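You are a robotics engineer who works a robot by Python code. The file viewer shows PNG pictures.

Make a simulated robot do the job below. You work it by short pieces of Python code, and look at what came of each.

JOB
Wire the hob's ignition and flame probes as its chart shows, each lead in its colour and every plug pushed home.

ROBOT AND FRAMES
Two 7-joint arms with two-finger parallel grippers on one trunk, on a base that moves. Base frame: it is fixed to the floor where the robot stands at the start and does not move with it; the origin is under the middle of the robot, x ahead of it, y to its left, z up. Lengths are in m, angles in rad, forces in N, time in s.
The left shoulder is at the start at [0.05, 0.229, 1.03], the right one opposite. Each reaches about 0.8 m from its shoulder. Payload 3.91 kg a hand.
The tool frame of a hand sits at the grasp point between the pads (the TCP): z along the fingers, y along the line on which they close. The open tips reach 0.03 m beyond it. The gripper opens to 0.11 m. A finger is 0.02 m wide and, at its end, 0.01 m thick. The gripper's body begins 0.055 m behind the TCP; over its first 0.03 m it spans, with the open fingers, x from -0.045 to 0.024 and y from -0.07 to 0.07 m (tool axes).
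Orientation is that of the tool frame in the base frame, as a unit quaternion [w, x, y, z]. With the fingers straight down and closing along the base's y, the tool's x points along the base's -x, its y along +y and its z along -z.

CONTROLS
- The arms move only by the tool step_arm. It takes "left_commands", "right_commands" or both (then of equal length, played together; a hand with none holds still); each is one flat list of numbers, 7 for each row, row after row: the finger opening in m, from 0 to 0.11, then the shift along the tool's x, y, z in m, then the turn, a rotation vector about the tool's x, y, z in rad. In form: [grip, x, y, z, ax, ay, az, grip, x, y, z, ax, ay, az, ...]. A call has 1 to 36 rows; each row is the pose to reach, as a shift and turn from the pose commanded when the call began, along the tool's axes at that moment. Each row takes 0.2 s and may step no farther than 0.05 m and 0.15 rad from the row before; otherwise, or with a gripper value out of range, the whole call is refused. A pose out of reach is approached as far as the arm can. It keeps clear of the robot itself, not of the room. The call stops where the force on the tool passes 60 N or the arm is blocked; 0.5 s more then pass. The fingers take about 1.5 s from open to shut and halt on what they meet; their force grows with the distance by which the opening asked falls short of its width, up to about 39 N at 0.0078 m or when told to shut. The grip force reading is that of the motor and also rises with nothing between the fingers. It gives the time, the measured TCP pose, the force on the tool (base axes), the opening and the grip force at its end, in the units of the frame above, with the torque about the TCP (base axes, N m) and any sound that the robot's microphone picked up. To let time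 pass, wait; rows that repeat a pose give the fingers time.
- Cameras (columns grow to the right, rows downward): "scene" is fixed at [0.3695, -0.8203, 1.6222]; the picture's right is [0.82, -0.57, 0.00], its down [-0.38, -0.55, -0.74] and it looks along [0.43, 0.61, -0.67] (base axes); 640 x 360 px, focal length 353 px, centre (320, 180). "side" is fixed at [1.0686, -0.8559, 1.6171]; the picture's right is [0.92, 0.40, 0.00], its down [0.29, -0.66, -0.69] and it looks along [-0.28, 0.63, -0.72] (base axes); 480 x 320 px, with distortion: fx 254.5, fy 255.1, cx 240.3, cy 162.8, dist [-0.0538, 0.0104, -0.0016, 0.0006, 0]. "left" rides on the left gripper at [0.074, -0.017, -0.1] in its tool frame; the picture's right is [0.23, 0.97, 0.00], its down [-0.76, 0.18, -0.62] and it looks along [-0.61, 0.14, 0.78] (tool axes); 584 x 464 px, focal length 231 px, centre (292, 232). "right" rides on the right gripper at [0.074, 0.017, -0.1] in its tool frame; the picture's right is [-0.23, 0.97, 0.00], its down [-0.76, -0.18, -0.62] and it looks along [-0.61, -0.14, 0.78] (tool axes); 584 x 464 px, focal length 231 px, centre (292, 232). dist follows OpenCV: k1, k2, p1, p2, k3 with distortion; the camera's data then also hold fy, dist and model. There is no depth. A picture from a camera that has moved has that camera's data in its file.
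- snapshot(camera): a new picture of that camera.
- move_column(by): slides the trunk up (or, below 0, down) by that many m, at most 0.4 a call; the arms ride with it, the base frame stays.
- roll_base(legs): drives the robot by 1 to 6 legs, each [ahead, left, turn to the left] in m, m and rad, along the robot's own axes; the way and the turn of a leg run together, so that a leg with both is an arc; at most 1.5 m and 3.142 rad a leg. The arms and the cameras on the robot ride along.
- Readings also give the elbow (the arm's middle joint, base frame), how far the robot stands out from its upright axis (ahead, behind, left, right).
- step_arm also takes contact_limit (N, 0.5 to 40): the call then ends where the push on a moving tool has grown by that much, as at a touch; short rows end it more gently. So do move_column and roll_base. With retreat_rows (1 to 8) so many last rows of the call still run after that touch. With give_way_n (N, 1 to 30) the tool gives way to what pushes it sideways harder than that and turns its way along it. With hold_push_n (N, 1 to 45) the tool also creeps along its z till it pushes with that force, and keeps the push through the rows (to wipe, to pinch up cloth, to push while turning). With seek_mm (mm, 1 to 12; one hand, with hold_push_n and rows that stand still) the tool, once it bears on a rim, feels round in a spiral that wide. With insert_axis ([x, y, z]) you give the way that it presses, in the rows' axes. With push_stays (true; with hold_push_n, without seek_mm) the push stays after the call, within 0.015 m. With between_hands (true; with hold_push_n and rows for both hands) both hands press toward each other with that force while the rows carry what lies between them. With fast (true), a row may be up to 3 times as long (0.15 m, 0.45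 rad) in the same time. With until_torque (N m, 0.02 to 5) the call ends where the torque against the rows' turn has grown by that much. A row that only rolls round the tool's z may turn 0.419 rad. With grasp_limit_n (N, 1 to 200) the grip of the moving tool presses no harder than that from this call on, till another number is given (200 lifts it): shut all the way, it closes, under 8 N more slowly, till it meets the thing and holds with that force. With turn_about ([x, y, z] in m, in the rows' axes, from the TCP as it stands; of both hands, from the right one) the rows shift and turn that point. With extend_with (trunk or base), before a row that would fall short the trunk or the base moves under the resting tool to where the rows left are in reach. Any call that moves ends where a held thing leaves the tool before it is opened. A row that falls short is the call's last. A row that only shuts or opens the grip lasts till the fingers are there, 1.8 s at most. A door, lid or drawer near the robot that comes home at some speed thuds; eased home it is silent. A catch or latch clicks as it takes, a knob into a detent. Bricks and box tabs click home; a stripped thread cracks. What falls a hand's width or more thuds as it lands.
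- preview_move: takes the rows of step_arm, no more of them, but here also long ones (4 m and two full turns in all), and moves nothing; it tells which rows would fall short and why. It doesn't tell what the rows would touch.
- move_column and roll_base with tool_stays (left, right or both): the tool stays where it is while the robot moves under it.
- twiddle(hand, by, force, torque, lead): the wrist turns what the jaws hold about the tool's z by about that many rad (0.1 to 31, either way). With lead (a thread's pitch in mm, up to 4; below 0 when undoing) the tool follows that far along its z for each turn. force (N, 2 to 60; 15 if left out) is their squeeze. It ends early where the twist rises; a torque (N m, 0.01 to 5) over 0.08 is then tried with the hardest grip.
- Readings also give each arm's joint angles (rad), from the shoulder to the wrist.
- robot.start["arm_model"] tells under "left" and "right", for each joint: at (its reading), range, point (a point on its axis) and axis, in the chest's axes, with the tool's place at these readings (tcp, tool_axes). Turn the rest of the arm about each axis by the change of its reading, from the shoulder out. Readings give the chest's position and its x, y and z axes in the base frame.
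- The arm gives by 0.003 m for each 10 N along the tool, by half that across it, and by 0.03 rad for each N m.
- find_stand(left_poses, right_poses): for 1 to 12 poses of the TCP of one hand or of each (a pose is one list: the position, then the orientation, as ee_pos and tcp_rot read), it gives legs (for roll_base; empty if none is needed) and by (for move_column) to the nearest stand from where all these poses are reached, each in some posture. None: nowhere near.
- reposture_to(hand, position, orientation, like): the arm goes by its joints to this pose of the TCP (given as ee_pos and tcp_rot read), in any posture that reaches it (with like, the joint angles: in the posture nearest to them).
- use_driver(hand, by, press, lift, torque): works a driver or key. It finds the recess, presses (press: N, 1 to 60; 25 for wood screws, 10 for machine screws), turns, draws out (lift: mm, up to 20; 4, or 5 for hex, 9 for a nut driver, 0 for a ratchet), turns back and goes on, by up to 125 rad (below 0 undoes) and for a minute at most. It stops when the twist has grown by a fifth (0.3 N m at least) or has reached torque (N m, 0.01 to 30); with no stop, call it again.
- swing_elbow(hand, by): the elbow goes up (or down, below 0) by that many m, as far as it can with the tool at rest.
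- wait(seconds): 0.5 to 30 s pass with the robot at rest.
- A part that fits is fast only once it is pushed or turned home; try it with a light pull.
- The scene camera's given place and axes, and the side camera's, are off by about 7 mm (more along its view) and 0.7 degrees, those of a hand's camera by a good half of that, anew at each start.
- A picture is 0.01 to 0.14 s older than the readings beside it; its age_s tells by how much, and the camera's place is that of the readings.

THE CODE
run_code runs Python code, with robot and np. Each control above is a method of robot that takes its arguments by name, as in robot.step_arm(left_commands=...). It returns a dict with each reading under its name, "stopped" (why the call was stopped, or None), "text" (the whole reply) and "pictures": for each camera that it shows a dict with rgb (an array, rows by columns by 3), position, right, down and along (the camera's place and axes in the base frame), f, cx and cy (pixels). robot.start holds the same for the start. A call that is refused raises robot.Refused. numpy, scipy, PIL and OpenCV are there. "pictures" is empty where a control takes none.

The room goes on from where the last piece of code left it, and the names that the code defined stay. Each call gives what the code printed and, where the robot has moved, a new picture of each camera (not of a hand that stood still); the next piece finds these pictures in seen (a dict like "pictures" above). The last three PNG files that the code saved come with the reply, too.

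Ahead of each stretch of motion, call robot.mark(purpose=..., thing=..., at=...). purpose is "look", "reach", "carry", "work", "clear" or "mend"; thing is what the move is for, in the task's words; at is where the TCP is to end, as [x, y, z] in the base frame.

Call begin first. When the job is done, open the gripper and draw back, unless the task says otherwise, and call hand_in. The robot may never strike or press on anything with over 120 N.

Request:
begin()

```text
The code runs in /workdir/runs/start0.
time: 0.0
left_ee_pos: [0.4783, 0.0552, 1.1038]
left_tcp_rot: [0.0, -0.001, 1.0, 0.0]
left_contact_force: [-0.3, 0.0, 0.4]
left_ft_torque: [0.02, 0.01, -0.04]
left_gripper_width: 0.1099
left_grip_force: 0.0
left_joint angles: [1.998, 0.223, -1.351, 1.162, -1.283, 2.011, -2.089]
left_elbow: [0.3259, 0.2788, 1.1617]
right_ee_pos: [0.3825, -0.3301, 1.0683]
right_tcp_rot: [0.0, 0.001, 1.0, 0.0]
right_contact_force: [0.8, 0.2, -0.6]
right_ft_torque: [0.01, 0.0, -0.02]
right_gripper_width: 0.1099
right_grip_force: 0.1
right_joint angles: [-0.237, 2.251, 0.562, 1.78, -0.873, 1.644, -2.63]
right_elbow: [0.1152, -0.4634, 1.2238]
trunk travel left (down, up): [-0.25, 0.253]
robot x, y, heading: [-0.0057, -0.0005, -0.001]
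stands out: [0.524, 0.295, 0.348, 0.537]
chest position: [-0.0005, 0.0008, 1.0305]
chest axes: [[1.0, 0.0, 0.0], [0.0, 1.0, 0.0], [0.0, 0.0, 1.0]]
at 0 s; pictures: scene, right, left, side
```

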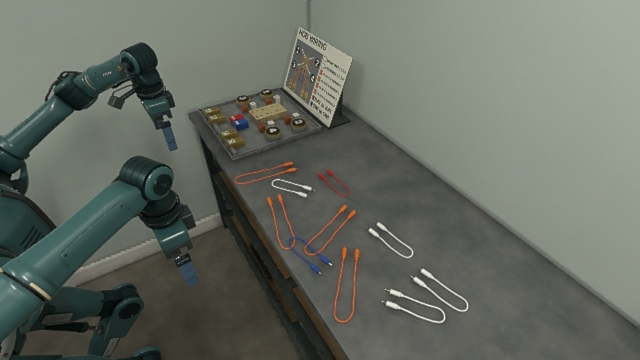

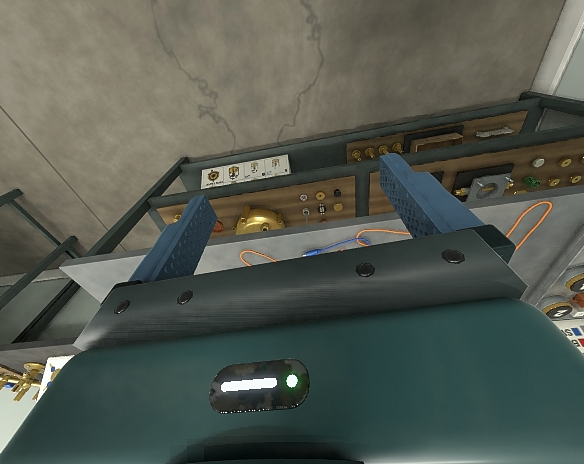

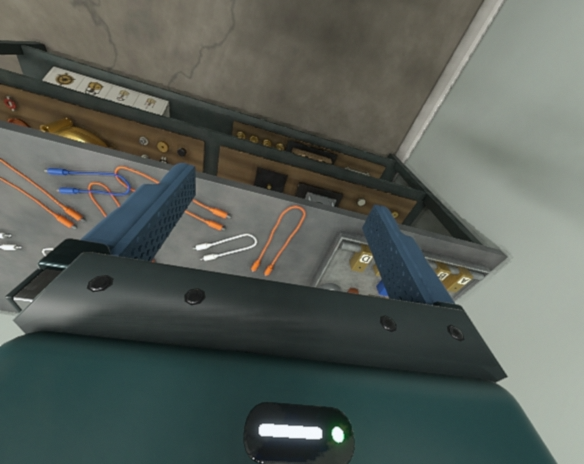

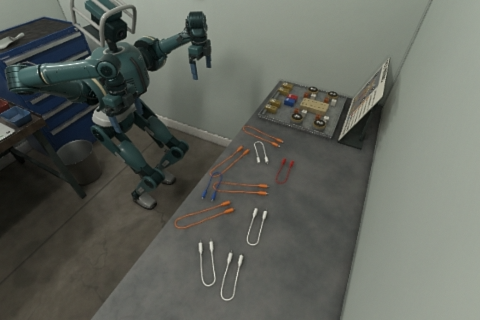

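```python
from PIL import Image
import cv2, json, os
print(os.getcwd())
S=robot.start
print(S.keys())
for k,v in S['pictures'].items():
    print(k,{a:(b if a!='rgb' else b.shape) for a,b in v.items()})
print(S['arm_model'])
def crop(p,box,s,name):
    im=Image.fromarray(p['rgb'] if isinstance(p,dict) else p).crop(box)
    im=im.resize((int(im.width*s),int(im.height*s)),Image.BICUBIC); im.save(name)
crop(S['pictures']['scene'],(180,15,370,175),6,'a.png')
crop(S['pictures']['scene'],(220,150,480,335),4,'b.png')
crop(S['pictures']['side'],(160,50,400,310),4,'c.png')
```

```text
/workdir/runs/start0
dict_keys(['stopped', 'text', 'time', 'left_ee_pos', 'left_tcp_rot', 'left_contact_force', 'left_ft_torque', 'left_gripper_width', 'left_grip_force', 'left_joint angles', 'left_elbow', 'right_ee_pos', 'right_tcp_rot', 'right_contact_force', 'right_ft_torque', 'right_gripper_width', 'right_grip_force', 'right_joint angles', 'right_elbow', 'trunk travel left (down, up)', 'robot x, y, heading', 'stands out', 'chest position', 'chest axes', 'pictures', 'arm_model'])
scene {'position': array([ 0.3695, -0.8203,  1.6222]), 'right': array([ 0.8204, -0.5717,  0.    ]), 'down': array([-0.3814, -0.5474, -0.7449]), 'along': array([ 0.4259,  0.6112, -0.6671]), 'f': 353.0, 'cx': 320.0, 'cy': 180.0, 'age_s': 0.046, 'rgb': (360, 640, 3)}
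right {'position': array([ 0.3081, -0.3128,  1.1688]), 'right': array([2.274e-01, 9.738e-01, 7.000e-04]), 'down': array([ 0.7614, -0.1782,  0.6233]), 'along': array([ 0.607 , -0.1412, -0.782 ]), 'f': 230.9, 'cx': 292.0, 'cy': 232.0, 'age_s': 0.033, 'rgb': (464, 584, 3)}
left {'position': array([0.4042, 0.0379, 1.2037]), 'right': array([-2.270e-01,  9.739e-01, -7.000e-04]), 'down': array([0.7607, 0.1778, 0.6243]), 'along': array([ 0.6081,  0.1412, -0.7812]), 'f': 230.9, 'cx': 292.0, 'cy': 232.0, 'age_s': 0.038, 'rgb': (464, 584, 3)}
side {'position': array([ 1.0686, -0.8559,  1.6171]), 'right': array([0.9167, 0.3995, 0.    ]), 'down': array([ 0.2889, -0.663 , -0.6906]), 'along': array([-0.2759,  0.6331, -0.7232]), 'f': 254.5, 'cx': 240.3, 'cy': 162.8, 'fy': 255.1, 'dist': array([-0.0538,  0.0104, -0.0016,  0.0006,  0.    ]), 'model': 'radial', 'age_s': 0.052, 'rgb': (320, 480, 3)}
{'left': {'at': [1.99893, 0.22288, -1.35088, 1.16187, -1.28282, 2.00992, -2.09003], 'range': [[-1.15192, 2.96706], [-0.40143, 2.56563], [-2.56563, 2.56563], [0.03491, 2.51327], [-2.86234, 2.86234], [-2.00713, 2.00713], [-3.00197, 3.00197]], 'point': [[0.05, 0.1646, 0.0], [0.05, 0.229, 0.0], [0.1325, 0.2496, 0.0376], [0.3272, 0.2785, 0.1313], [0.3858, 0.2147, 0.1772], [0.4776, 0.0545, 0.264], [0.4776, 0.0545, 0.209]], 'axis': [[0.0, -1.0, 0.0], [-0.4151, 0.0, 0.9098], [-0.8873, -0.221, -0.4048], [0.449, -0.2127, -0.8679], [-0.4499, 0.7854, -0.4252], [0.8678, 0.497, -0.0001], [0.0001, 0.0001, 1.0]], 'slides': [False, False, False, False, False, False, False], 'tcp': [0.4776, 0.0545, 0.074], 'tool_axes': [[-1.0, -0.001, 0.0001], [-0.001, 1.0, -0.0001], [-0.0001, -0.0001, -1.0]]}, 'right': {'at': [-0.23754, 2.2513, 0.56269, 1.77936, -0.87301, 1.64358, -2.62934], 'range': [[-1.15192, 2.96706], [-0.40143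, 2.56563], [-2.56563, 2.56563], [0.03491, 2.51327], [-2.86234, 2.86234], [-2.00713, 2.00713], [-3.00197, 3.00197]], 'point': [[0.05, -0.1646, 0.0], [0.05, -0.229, 0.0], [0.0638, -0.3013, 0.0569], [0.1143, -0.4633, 0.1936], [0.2044, -0.4301, 0.2134], [0.3817, -0.3303, 0.2283], [0.3817, -0.3303, 0.1733]], 'axis': [[0.0, -1.0, 0.0], [-0.9719, 0.0, 0.2354], [0.1481, -0.7773, 0.6114], [-0.3637, 0.5321, 0.7646], [0.8691, 0.4893, 0.0728], [-0.4906, 0.8714, 0.0005], [-0.0002, 0.0005, -1.0]], 'slides': [False, False, False, False, False, False, False], 'tcp': [0.3817, -0.3302, 0.0383], 'tool_axes': [[-1.0, -0.0006, 0.0002], [-0.0006, 1.0, 0.0005], [-0.0002, 0.0005, -1.0]]}}
at 0 s; pictures: a.png, b.png, c.png
```

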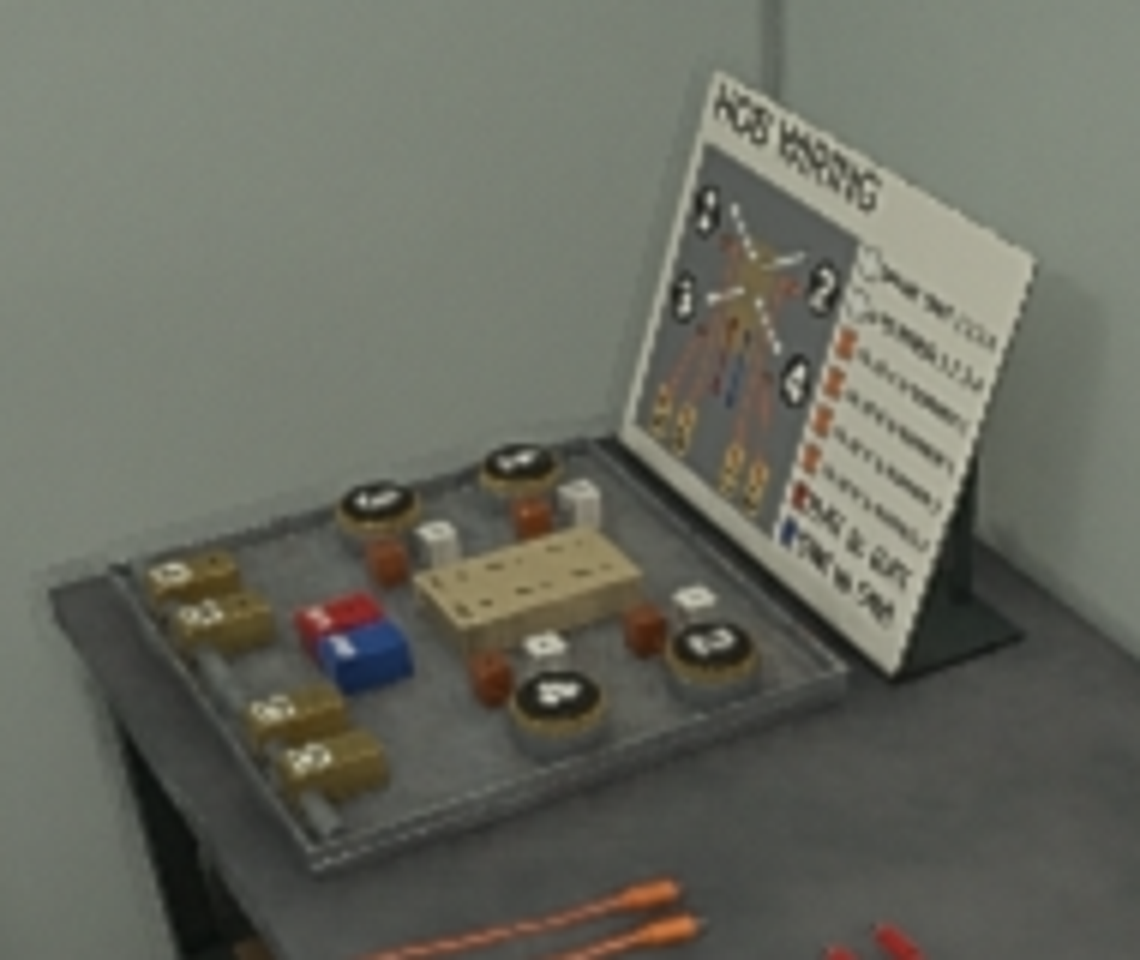

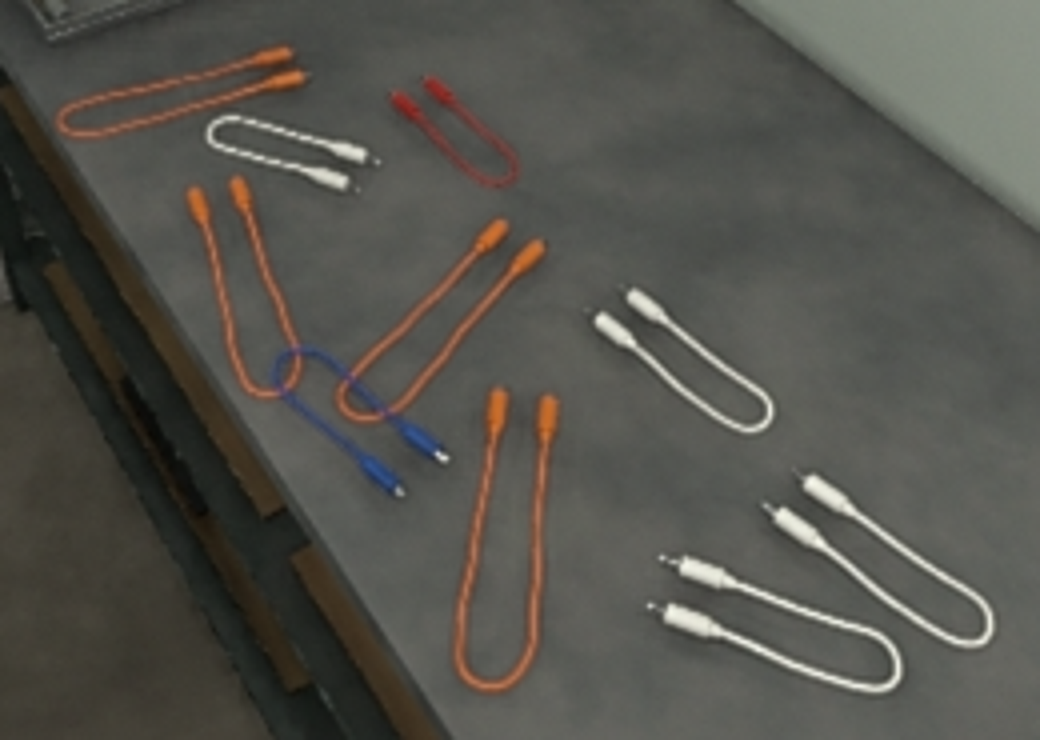

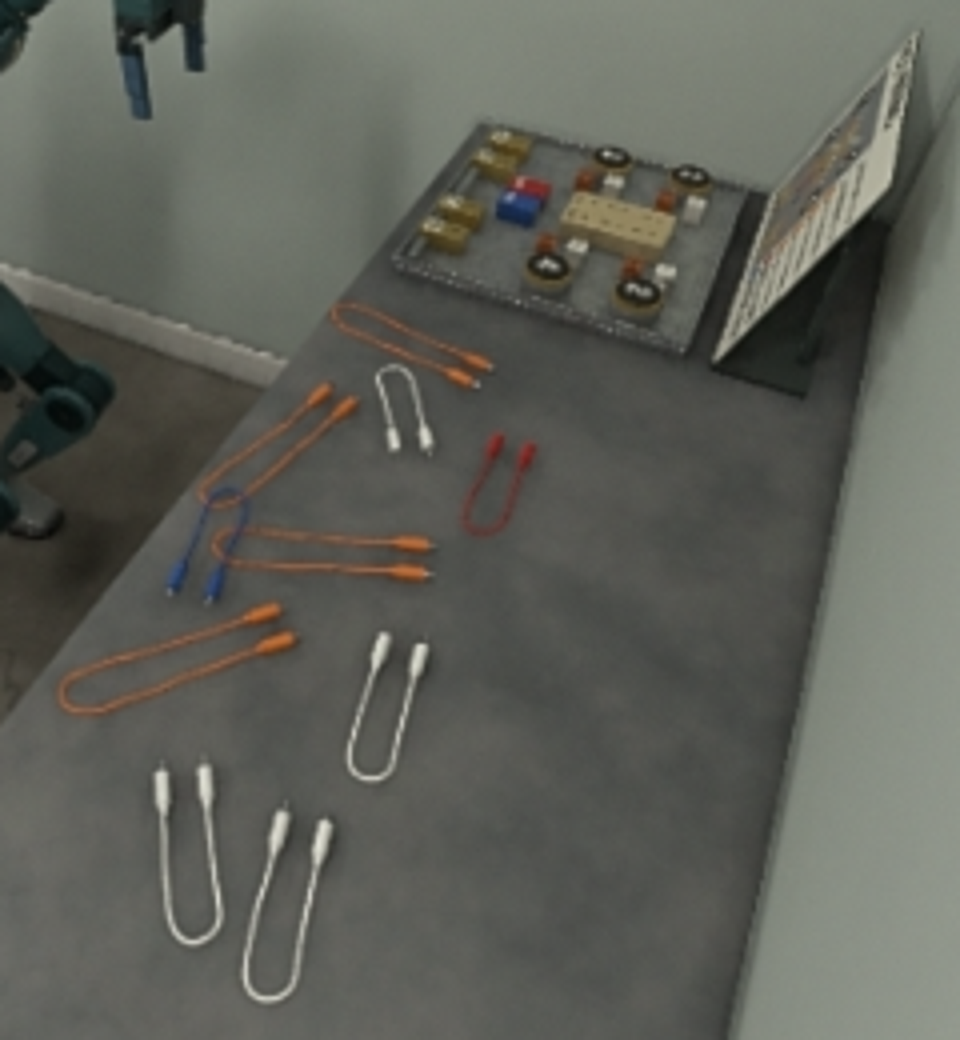

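```python
from scipy.spatial.transform import Rotation as Rot
np.set_printoptions(precision=4,suppress=True,linewidth=150)
def ray(p,u,v):
    fx=p['f']; fy=p.get('fy',fx)
    if 'dist' in p:
        K=np.array([[fx,0,p['cx']],[0,fy,p['cy']],[0,0,1.]])
        x,y=cv2.undistortPoints(np.array([[[u,v]]],float),K,np.array(p['dist']))[0,0]
    else:
        x=(u-p['cx'])/fx; y=(v-p['cy'])/fy
    d=p['along']+x*p['right']+y*p['down']
    return np.array(p['position']),d/np.linalg.norm(d)
def proj(p,X):
    X=np.atleast_2d(X)-p['position']
    z=X@p['along']; x=X@p['right']/z; y=X@p['down']/z
    if 'dist' in p:
        k1,k2,p1,p2,k3=p['dist']; r2=x*x+y*y; rad=1+k1*r2+k2*r2*r2+k3*r2**3
        x,y=x*rad+2*p1*x*y+p2*(r2+2*x*x), y*rad+p1*(r2+2*y*y)+2*p2*x*y
    return np.squeeze(np.stack([p['cx']+p['f']*x,p['cy']+p.get('fy',p['f'])*y],-1))
def onz(p,u,v,z):
    o,d=ray(p,u,v); return o+d*(z-o[2])/d[2]
def tri(obs):
    A=np.zeros((3,3));b=np.zeros(3)
    rs=[ray(*o) for o in obs]
    for o,d in rs:
        M=np.eye(3)-np.outer(d,d);A+=M;b+=M@o
    X=np.linalg.solve(A,b)
    return X,[round(float(np.linalg.norm(np.cross(X-o,d))),4) for o,d in rs]
P0=S['pictures']; sc=P0['scene']; sd=P0['side']
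A=lambda x,y:(sc,180+x/6,15+y/6)
B=lambda x,y:(sc,220+x/4,150+y/4)
C=lambda x,y:(sd,160+x/4,50+y/4)
pairs={'o1a':(B(275,57),C(478,361)),'o1b':(B(287,80),C(461,377)),
'w1a':(B(350,153),C(426,437)),'w1b':(B(332,179),C(393,439)),
'ra':(B(437,89),C(527,457)),'rb':(B(405,105),C(495,446)),
'o2a':(B(198,204),C(320,395)),'o2b':(B(240,193),C(345,409)),
'o3a':(B(492,236),C(414,543)),'o3b':(B(529,256),C(410,573)),
'ba':(B(422,441),C(215,586)),'bb':(B(379,473),C(177,577)),
'o4a':(B(497,410),C(264,613)),'o4b':(B(547,415),C(278,643)),
'w2a':(B(645,305),C(419,659)),'w2b':(B(615,330),C(381,648)),
'w3a':(B(824,492),C(322,838)),'w3b':(B(794,526),C(280,829)),
'w4a':(B(702,572),C(206,783)),'w4b':(B(688,619),C(162,788)),
'b1':(A(518,462),C(690,175)),'b2':(A(712,643),C(639,292)),'b3':(A(377,500),C(612,157)),'b4':(A(558,693),C(548,266)),
'cornerNR':(A(318,860),C(395,262)),'cornerFR':(A(845,675),C(688,345)),'cornerNL':(A(110,568),C(482,124)),
'chartTR':(A(1036,260),C(893,178)),'chartTL':(A(715,70),C(920,32)),'chartBR':(A(893,675),C(714,362)),
}
for k,v in pairs.items(): print(k,*tri(v))
```

```text
o1a [0.8652 0.0995 0.7751] [0.0018, 0.0018]
o1b [0.8554 0.0611 0.7772] [0.0013, 0.0013]
w1a [ 0.8501 -0.0526  0.7757] [0.0019, 0.0019]
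w1b [ 0.8174 -0.0745  0.7795] [0.0019, 0.0019]
ra [ 0.9654 -0.0263  0.7701] [0.0017, 0.0017]
rb [ 0.927  -0.0285  0.7728] [0.0005, 0.0005]
o2a [ 0.7093 -0.0351  0.7766] [0.0001, 0.0001]
o2b [ 0.7455 -0.0431  0.7749] [0.0004, 0.0004]
o3a [ 0.8906 -0.2041  0.7758] [0.0011, 0.0011]
o3b [ 0.9004 -0.2415  0.7768] [0.0004, 0.0004]
ba [ 0.725  -0.3374  0.7776] [0.0003, 0.0003]
bb [ 0.6843 -0.3429  0.7782] [0.0001, 0.0001]
o4a [ 0.7851 -0.3474  0.7785] [0.0001, 0.0001]
o4b [ 0.8124 -0.3721  0.7777] [0.0006, 0.0006]
w2a [ 0.9434 -0.3332  0.7752] [0.0005, 0.0005]
w2b [ 0.906  -0.3391  0.7779] [0.0006, 0.0006]
w3a [ 0.9286 -0.5323  0.7777] [0.0008, 0.0008]
w3b [ 0.8925 -0.5388  0.7763] [0.0009, 0.0009]
w4a [ 0.8161 -0.5284  0.7782] [0.0004, 0.0004]
w4b [ 0.784  -0.5487  0.7807] [0.0007, 0.0007]
b1 [1.039  0.5904 0.8101] [0.0014, 0.0014]
b2 [1.0246 0.2777 0.8085] [0.0001, 0.0001]
b3 [0.9201 0.5987 0.8085] [0.0, 0.0]
b4 [0.9022 0.2793 0.8125] [0.0, 0.0]
cornerNR [0.702  0.2376 0.787 ] [0.0011, 0.0011]
cornerFR [1.1022 0.2262 0.7829] [0.0022, 0.0022]
cornerNL [0.7101 0.605  0.8149] [0.0012, 0.0012]
chartTR [1.2428 0.2121 1.0618] [0.0059, 0.0059]
chartTL [1.2702 0.6436 1.0529] [0.0004, 0.0004]
chartBR [1.1384 0.2175 0.7741] [0.0024, 0.0024]
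at 0 s; pictures: none, as the robot has not moved
```

```python
from PIL import ImageDraw
def ortho(p,xr,yr,z,res=0.001,name=None,grid=0.1):
    # image up = +x, image right = -y
    xs=np.arange(xr[1],xr[0],-res); ys=np.arange(yr[1],yr[0],-res)
    Y,X=np.meshgrid(ys,xs)
    pts=np.stack([X.ravel(),Y.ravel(),np.full(X.size,z)],1)
    uv=proj(p,pts).astype(np.float32)
    front=((pts-p['position'])@p['along'])>0
    uv[~front]=-100
    im=cv2.remap(p['rgb'],uv[:,0].reshape(X.shape),uv[:,1].reshape(X.shape),cv2.INTER_CUBIC)
    I=Image.fromarray(im); d=ImageDraw.Draw(I)
    if grid:
        for x in np.arange(np.ceil(xr[0]/grid)*grid,xr[1],grid):
            r=(xr[1]-x)/res; d.line([(0,r),(12,r)],fill=(255,255,0)); d.text((14,r-5),'%.2f'%x,fill=(255,255,0))
            for y in np.arange(np.ceil(yr[0]/grid)*grid,yr[1],grid):
                c=(yr[1]-y)/res; d.line([(c-2,r),(c+2,r)],fill=(0,255,0)); d.line([(c,r-2),(c,r+2)],fill=(0,255,0))
        for y in np.arange(np.ceil(yr[0]/grid)*grid,yr[1],grid):
            c=(yr[1]-y)/res; d.line([(c,0),(c,12)],fill=(255,255,0)); d.text((c-12,14),'%.2f'%y,fill=(255,255,0))
    if name: I.save(name)
    return I
ortho(sc,(0.55,1.4),(-0.8,0.8),0.776,0.001,'a.png')
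ortho(sd,(0.55,1.4),(-0.8,0.8),0.776,0.001,'b.png')
crop(sc,(275,20,360,135),10,'c.png')
print(onz(sc,186,112,0.77),onz(sc,347,359,0.77),onz(sd,257,110,0.77),onz(sd,92,319,0.77))
# wall/floor line
print(onz(sc,220,228,0),onz(sc,130,262,0),onz(sd,170,128,0),onz(sd,228,147,0))
print(onz(sd,162,180,0.0),onz(sd,145,205,0.0))
```

```text
[0.6754 0.6993 0.77  ] [ 0.6103 -0.5839  0.77  ] [0.6662 0.3077 0.77  ] [ 0.5973 -0.8792  0.77  ]
[ 0.6685  0.6548 -0.    ] [0.1682 0.7085 0.    ] [-0.3977  0.7209  0.    ] [0.265  0.7004 0.    ]
[-0.0653  0.1191  0.    ] [-0.0387 -0.1406  0.    ]
at 0 s; pictures: a.png, b.png, c.png
```

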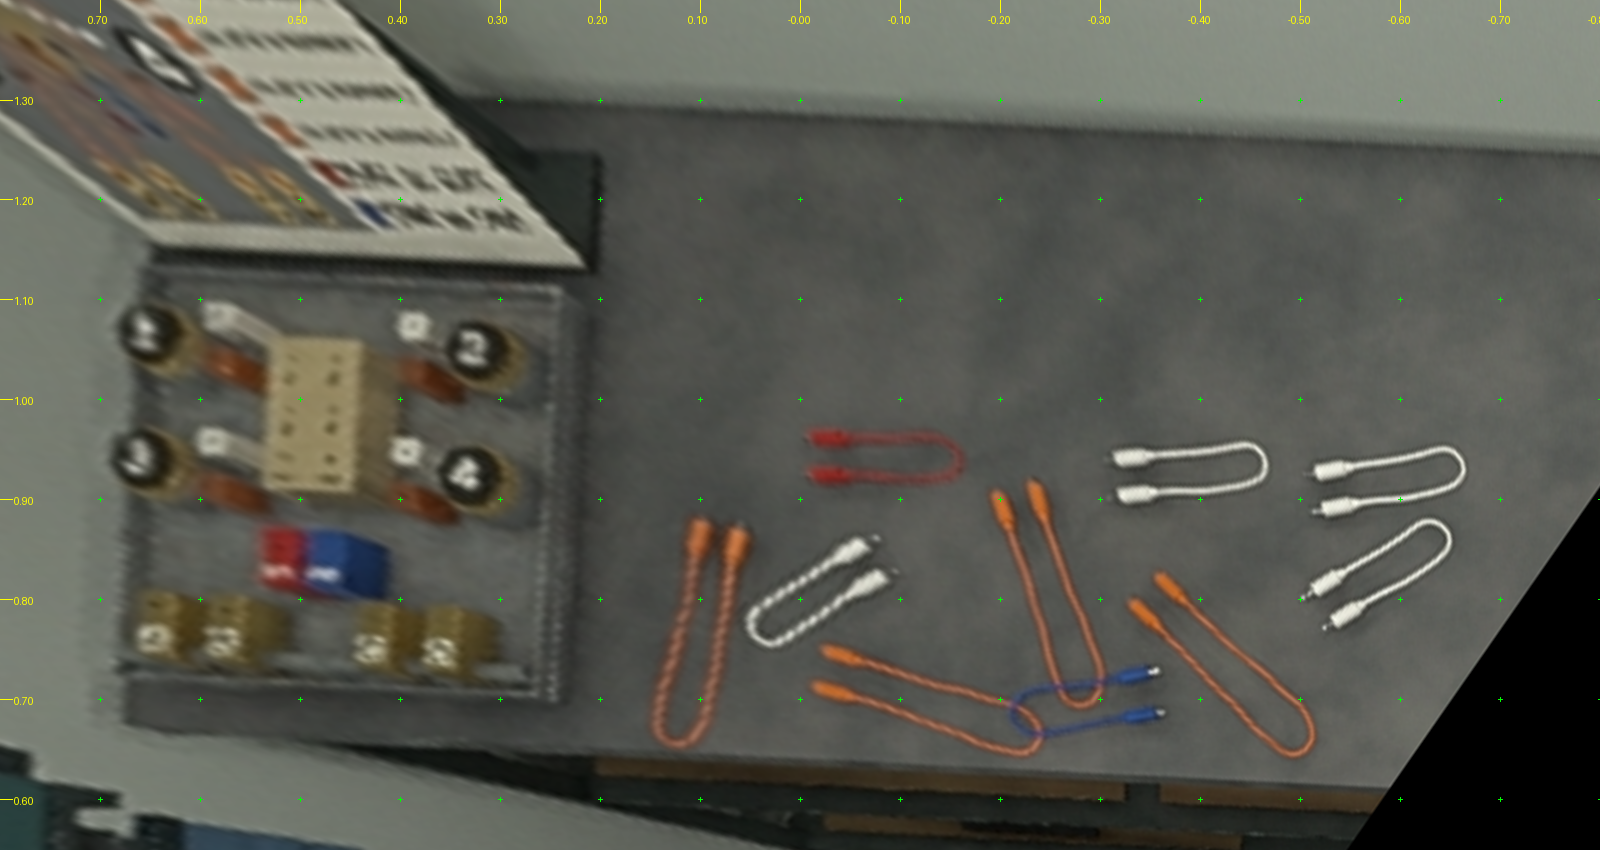

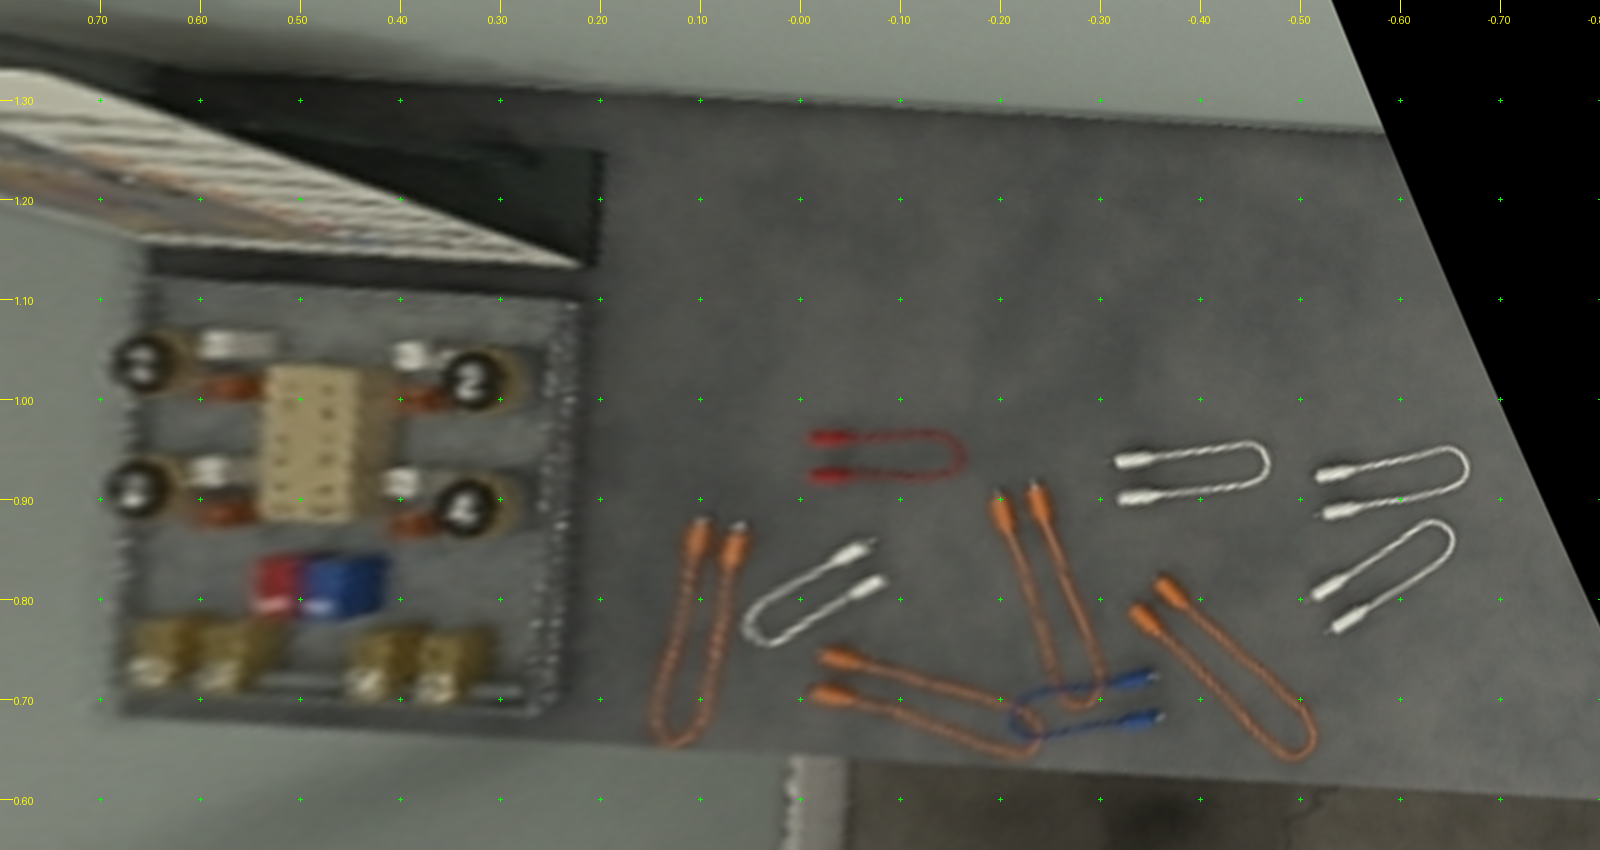

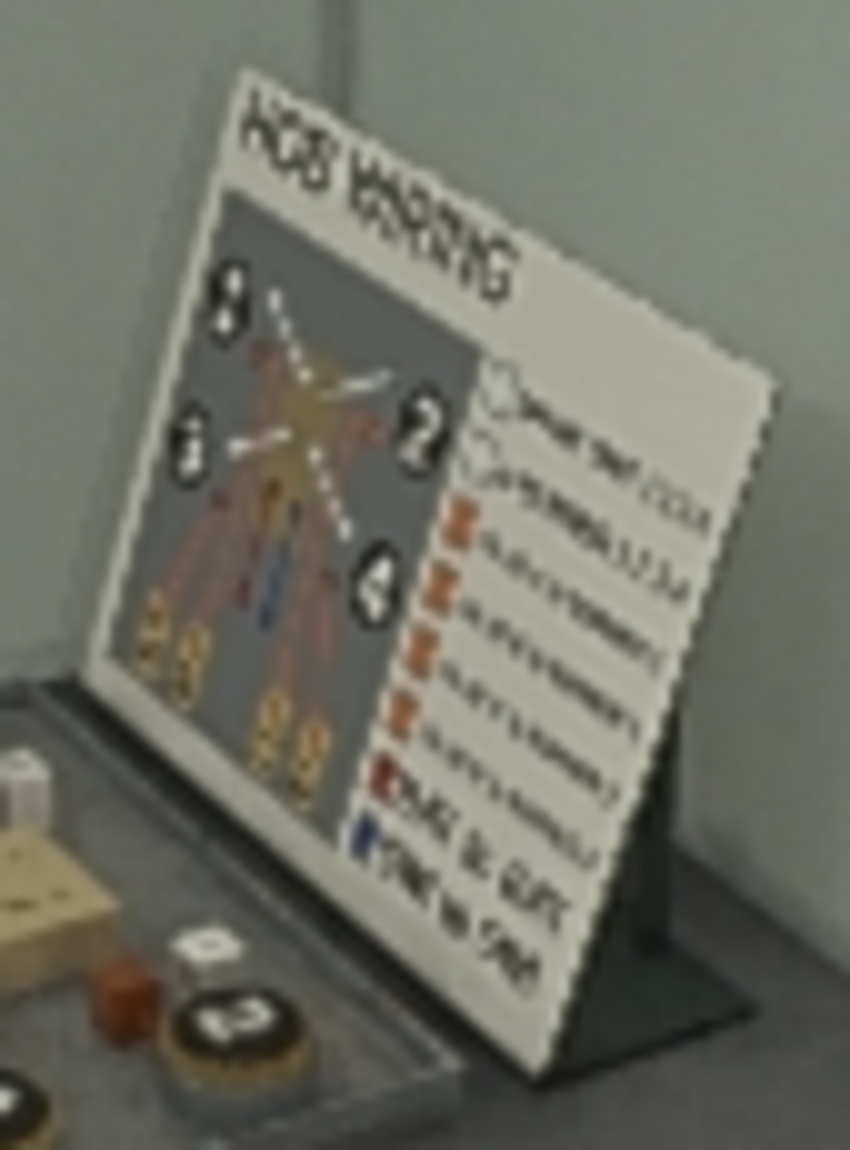

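```python
crop(sc,(90,30,210,160),8,'a.png')
crop(sc,(100,150,230,300),7,'b.png')
crop(sd,(0,0,240,220),4.5,'c.png')
AM=S['arm_model']
def q2R(q): return Rot.from_quat([q[1],q[2],q[3],q[0]]).as_matrix()
def R2q(R):
    x,y,z,w=Rot.from_matrix(R).as_quat(); return [w,x,y,z]
def rodr(a,t):
    K=np.array([[0,-a[2],a[1]],[a[2],0,-a[0]],[-a[1],a[0],0]]); return np.eye(3)+np.sin(t)*K+(1-np.cos(t))*K@K
MOD={h:dict(at=np.array(m['at']),rng=np.array(m['range']),pt=np.array(m['point']),ax=np.array(m['axis'])/np.linalg.norm(m['axis'],axis=1)[:,None],tcp=np.array(m['tcp']),R=Rot.from_matrix(np.array(m['tool_axes']).T).as_matrix()) for h,m in AM.items()}
def fk(h,q):
    m=MOD[h]; R=np.eye(3); t=np.zeros(3); pts=[];axs=[]
    for i in range(7):
        p=R@m['pt'][i]+t; a=R@m['ax'][i]; pts.append(p);axs.append(a)
        Ri=rodr(a,q[i]-m['at'][i]); R=Ri@R; t=Ri@(t-p)+p
    return R@m['tcp']+t,R@m['R'],np.array(pts),np.array(axs)
for h in MOD:
    print(h,fk(h,np.zeros(7)))
print(S['text'])
help(robot.step_arm)
print([x for x in dir(robot) if not x.startswith('_')])
```

```text
left (array([ 0.0499,  0.2291, -0.8001]), array([[-1.    , -0.    , -0.0002],
       [-0.    ,  1.    ,  0.0001],
       [ 0.0002,  0.0001, -1.    ]]), array([[ 0.05  ,  0.1646,  0.    ],
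       [ 0.05  ,  0.229 ,  0.    ],
       [ 0.05  ,  0.2291, -0.093 ],
       [ 0.07  ,  0.2291, -0.3101],
       [ 0.05  ,  0.2291, -0.406 ],
       [ 0.0499,  0.229 , -0.6101],
       [ 0.0499,  0.229 , -0.6651]]), array([[ 0.    , -1.    ,  0.    ],
       [ 1.    ,  0.    , -0.0001],
       [ 0.0001,  0.    ,  1.    ],
       [-0.0001, -1.    , -0.    ],
       [ 0.0002,  0.    ,  1.    ],
       [-0.0001, -1.    , -0.    ],
       [ 0.0002, -0.0001,  1.    ]]))
right (array([ 0.05  , -0.2288, -0.8   ]), array([[-1.    , -0.0002, -0.    ],
       [-0.0002,  1.    ,  0.0002],
       [ 0.    ,  0.0002, -1.    ]]), array([[ 0.05  , -0.1646,  0.    ],
       [ 0.05  , -0.229 ,  0.    ],
       [ 0.05  , -0.229 , -0.093 ],
       [ 0.0699, -0.2289, -0.31  ],
       [ 0.05  , -0.229 , -0.406 ],
       [ 0.0499, -0.2289, -0.61  ],
       [ 0.0499, -0.2289, -0.665 ]]), array([[ 0.    , -1.    ,  0.    ],
       [-1.    ,  0.    ,  0.0001],
       [-0.0001,  0.0001, -1.    ],
       [ 0.    , -1.    , -0.0001],
       [-0.    ,  0.0002, -1.    ],
       [ 0.0001, -1.    , -0.0002],
       [-0.    ,  0.0002, -1.    ]]))
time: 0.0
left_ee_pos: [0.4783, 0.0552, 1.1038]
left_tcp_rot: [0.0, -0.001, 1.0, 0.0]
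left_contact_force: [-0.3, 0.0, 0.4]
left_ft_torque: [0.02, 0.01, -0.04]
left_gripper_width: 0.1099
left_grip_force: 0.0
left_joint angles: [1.998, 0.223, -1.351, 1.162, -1.283, 2.011, -2.089]
left_elbow: [0.3259, 0.2788, 1.1617]
right_ee_pos: [0.3825, -0.3301, 1.0683]
right_tcp_rot: [0.0, 0.001, 1.0, 0.0]
right_contact_force: [0.8, 0.2, -0.6]
right_ft_torque: [0.01, 0.0, -0.02]
right_gripper_width: 0.1099
right_grip_force: 0.1
right_joint angles: [-0.237, 2.251, 0.562, 1.78, -0.873, 1.644, -2.63]
right_elbow: [0.1152, -0.4634, 1.2238]
trunk travel left (down, up): [-0.25, 0.253]
robot x, y, heading: [-0.0057, -0.0005, -0.001]
stands out: [0.524, 0.295, 0.348, 0.537]
chest position: [-0.0005, 0.0008, 1.0305]
chest axes: [[1.0, 0.0, 0.0], [0.0, 1.0, 0.0], [0.0, 0.0, 1.0]]
Help on function call in module __main__:

call(**given)

['Refused', 'start']
at 0 s; pictures: a.png, b.png, c.png
```

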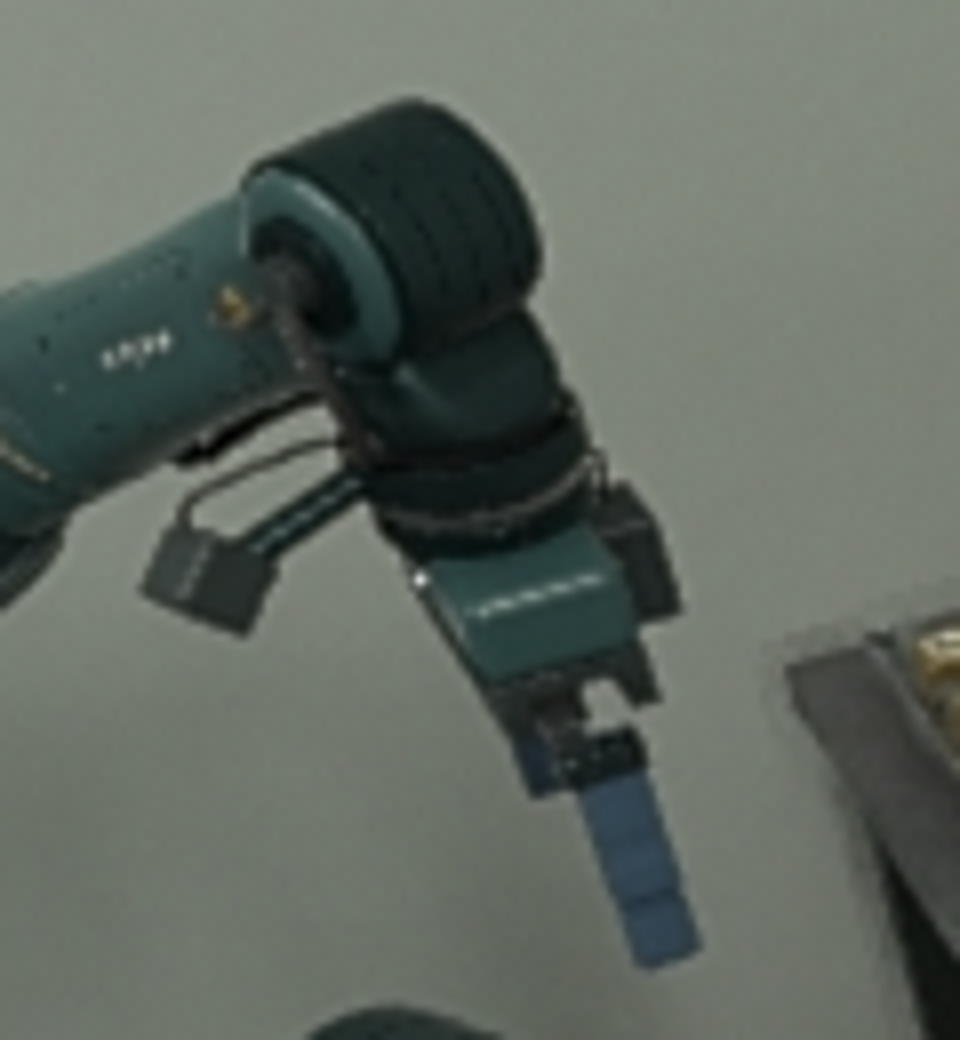

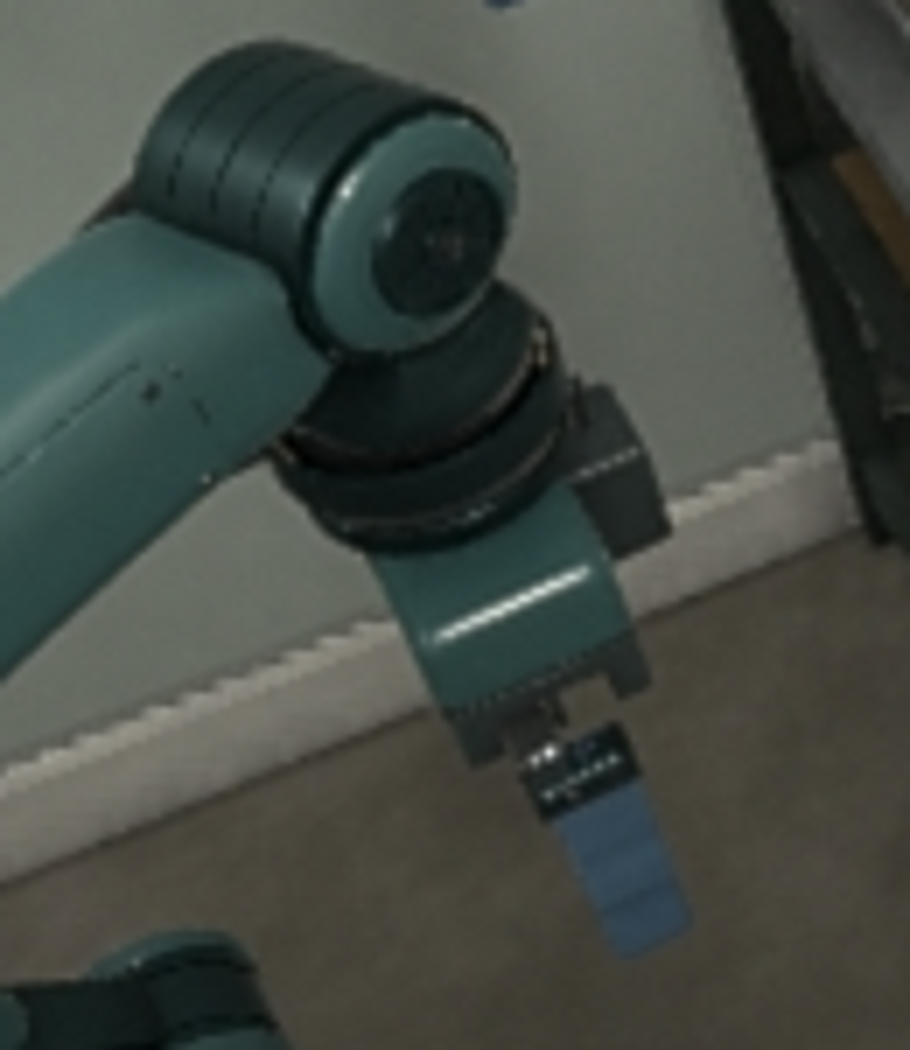

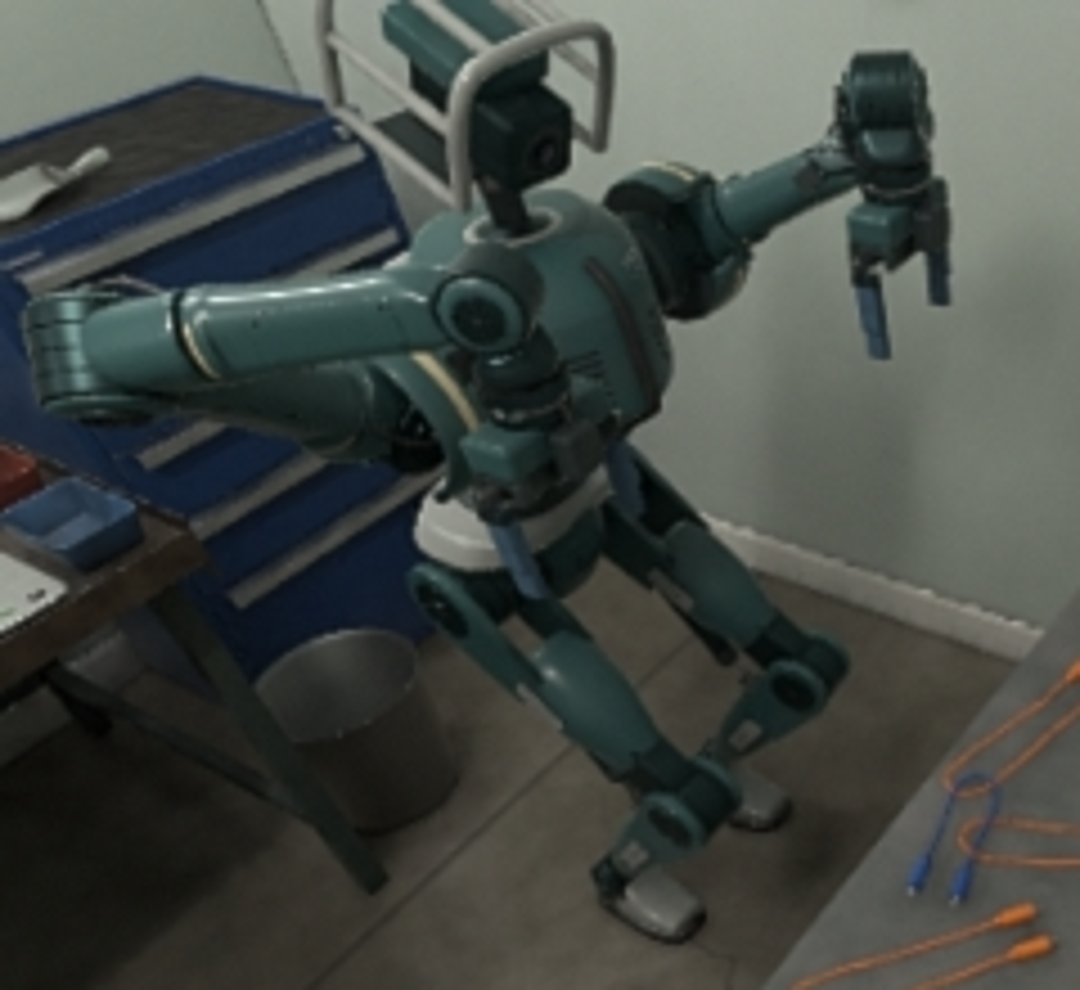

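```python
def overlay(p,box,s,lines,name,pts=()):
    im=Image.fromarray(p['rgb']).crop(box); im=im.resize((int(im.width*s),int(im.height*s)),Image.BICUBIC); d=ImageDraw.Draw(im)
    f=lambda X:tuple((proj(p,X)-np.array(box[:2]))*s)
    for L,c in lines: d.line([f(x) for x in L],fill=c)
    for X,c,t in pts:
        u,v=f(X); d.ellipse([u-3,v-3,u+3,v+3],outline=c); d.text((u+4,v),t,fill=c)
    im.save(name); return im
def toolgrid(pos,R,y=0):
    L=[]
    for x in (-0.06,-0.04,-0.02,0,0.02,0.04,0.074,0.1): L.append(([pos+R@np.array([x,y,z]) for z in (-0.24,0.03)],(255,255,0) if x else (255,0,0)))
    for z in (0.03,0,-0.055,-0.1,-0.135,-0.19): L.append(([pos+R@np.array([x,y,z]) for x in (-0.06,0.1)],(0,255,255)))
    return L
pl=np.array(S['left_ee_pos']);Rl=q2R(S['left_tcp_rot']);pr=np.array(S['right_ee_pos']);Rr=q2R(S['right_tcp_rot'])
overlay(sc,(90,30,210,160),8,toolgrid(pl,Rl),'a.png')
overlay(sc,(100,150,230,300),7,toolgrid(pr,Rr),'b.png')
print('knee',tri([(sc,125,312),(sd,793/4.5,690/4.5)]))
for k,(u,v) in {'rk':(668,830),'lk':(793,690)}.items():
    o,d=ray(sd,u/4.5,v/4.5)
    for yy in ((-0.17,-0.2) if k=='rk' else (0.09,0.06)): print(k,o+d*(yy-o[1])/d[1])
crop(sc,(60,200,330,360),4,'c.png')
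```

```text
knee (array([0.1451, 0.1351, 0.3735]), [0.0013, 0.0013])
rk [ 0.1377 -0.17    0.3715]
rk [ 0.1784 -0.2     0.426 ]
lk [0.188 0.09  0.432]
lk [0.2159 0.06   0.4696]
at 0 s; pictures: a.png, b.png, c.png
```

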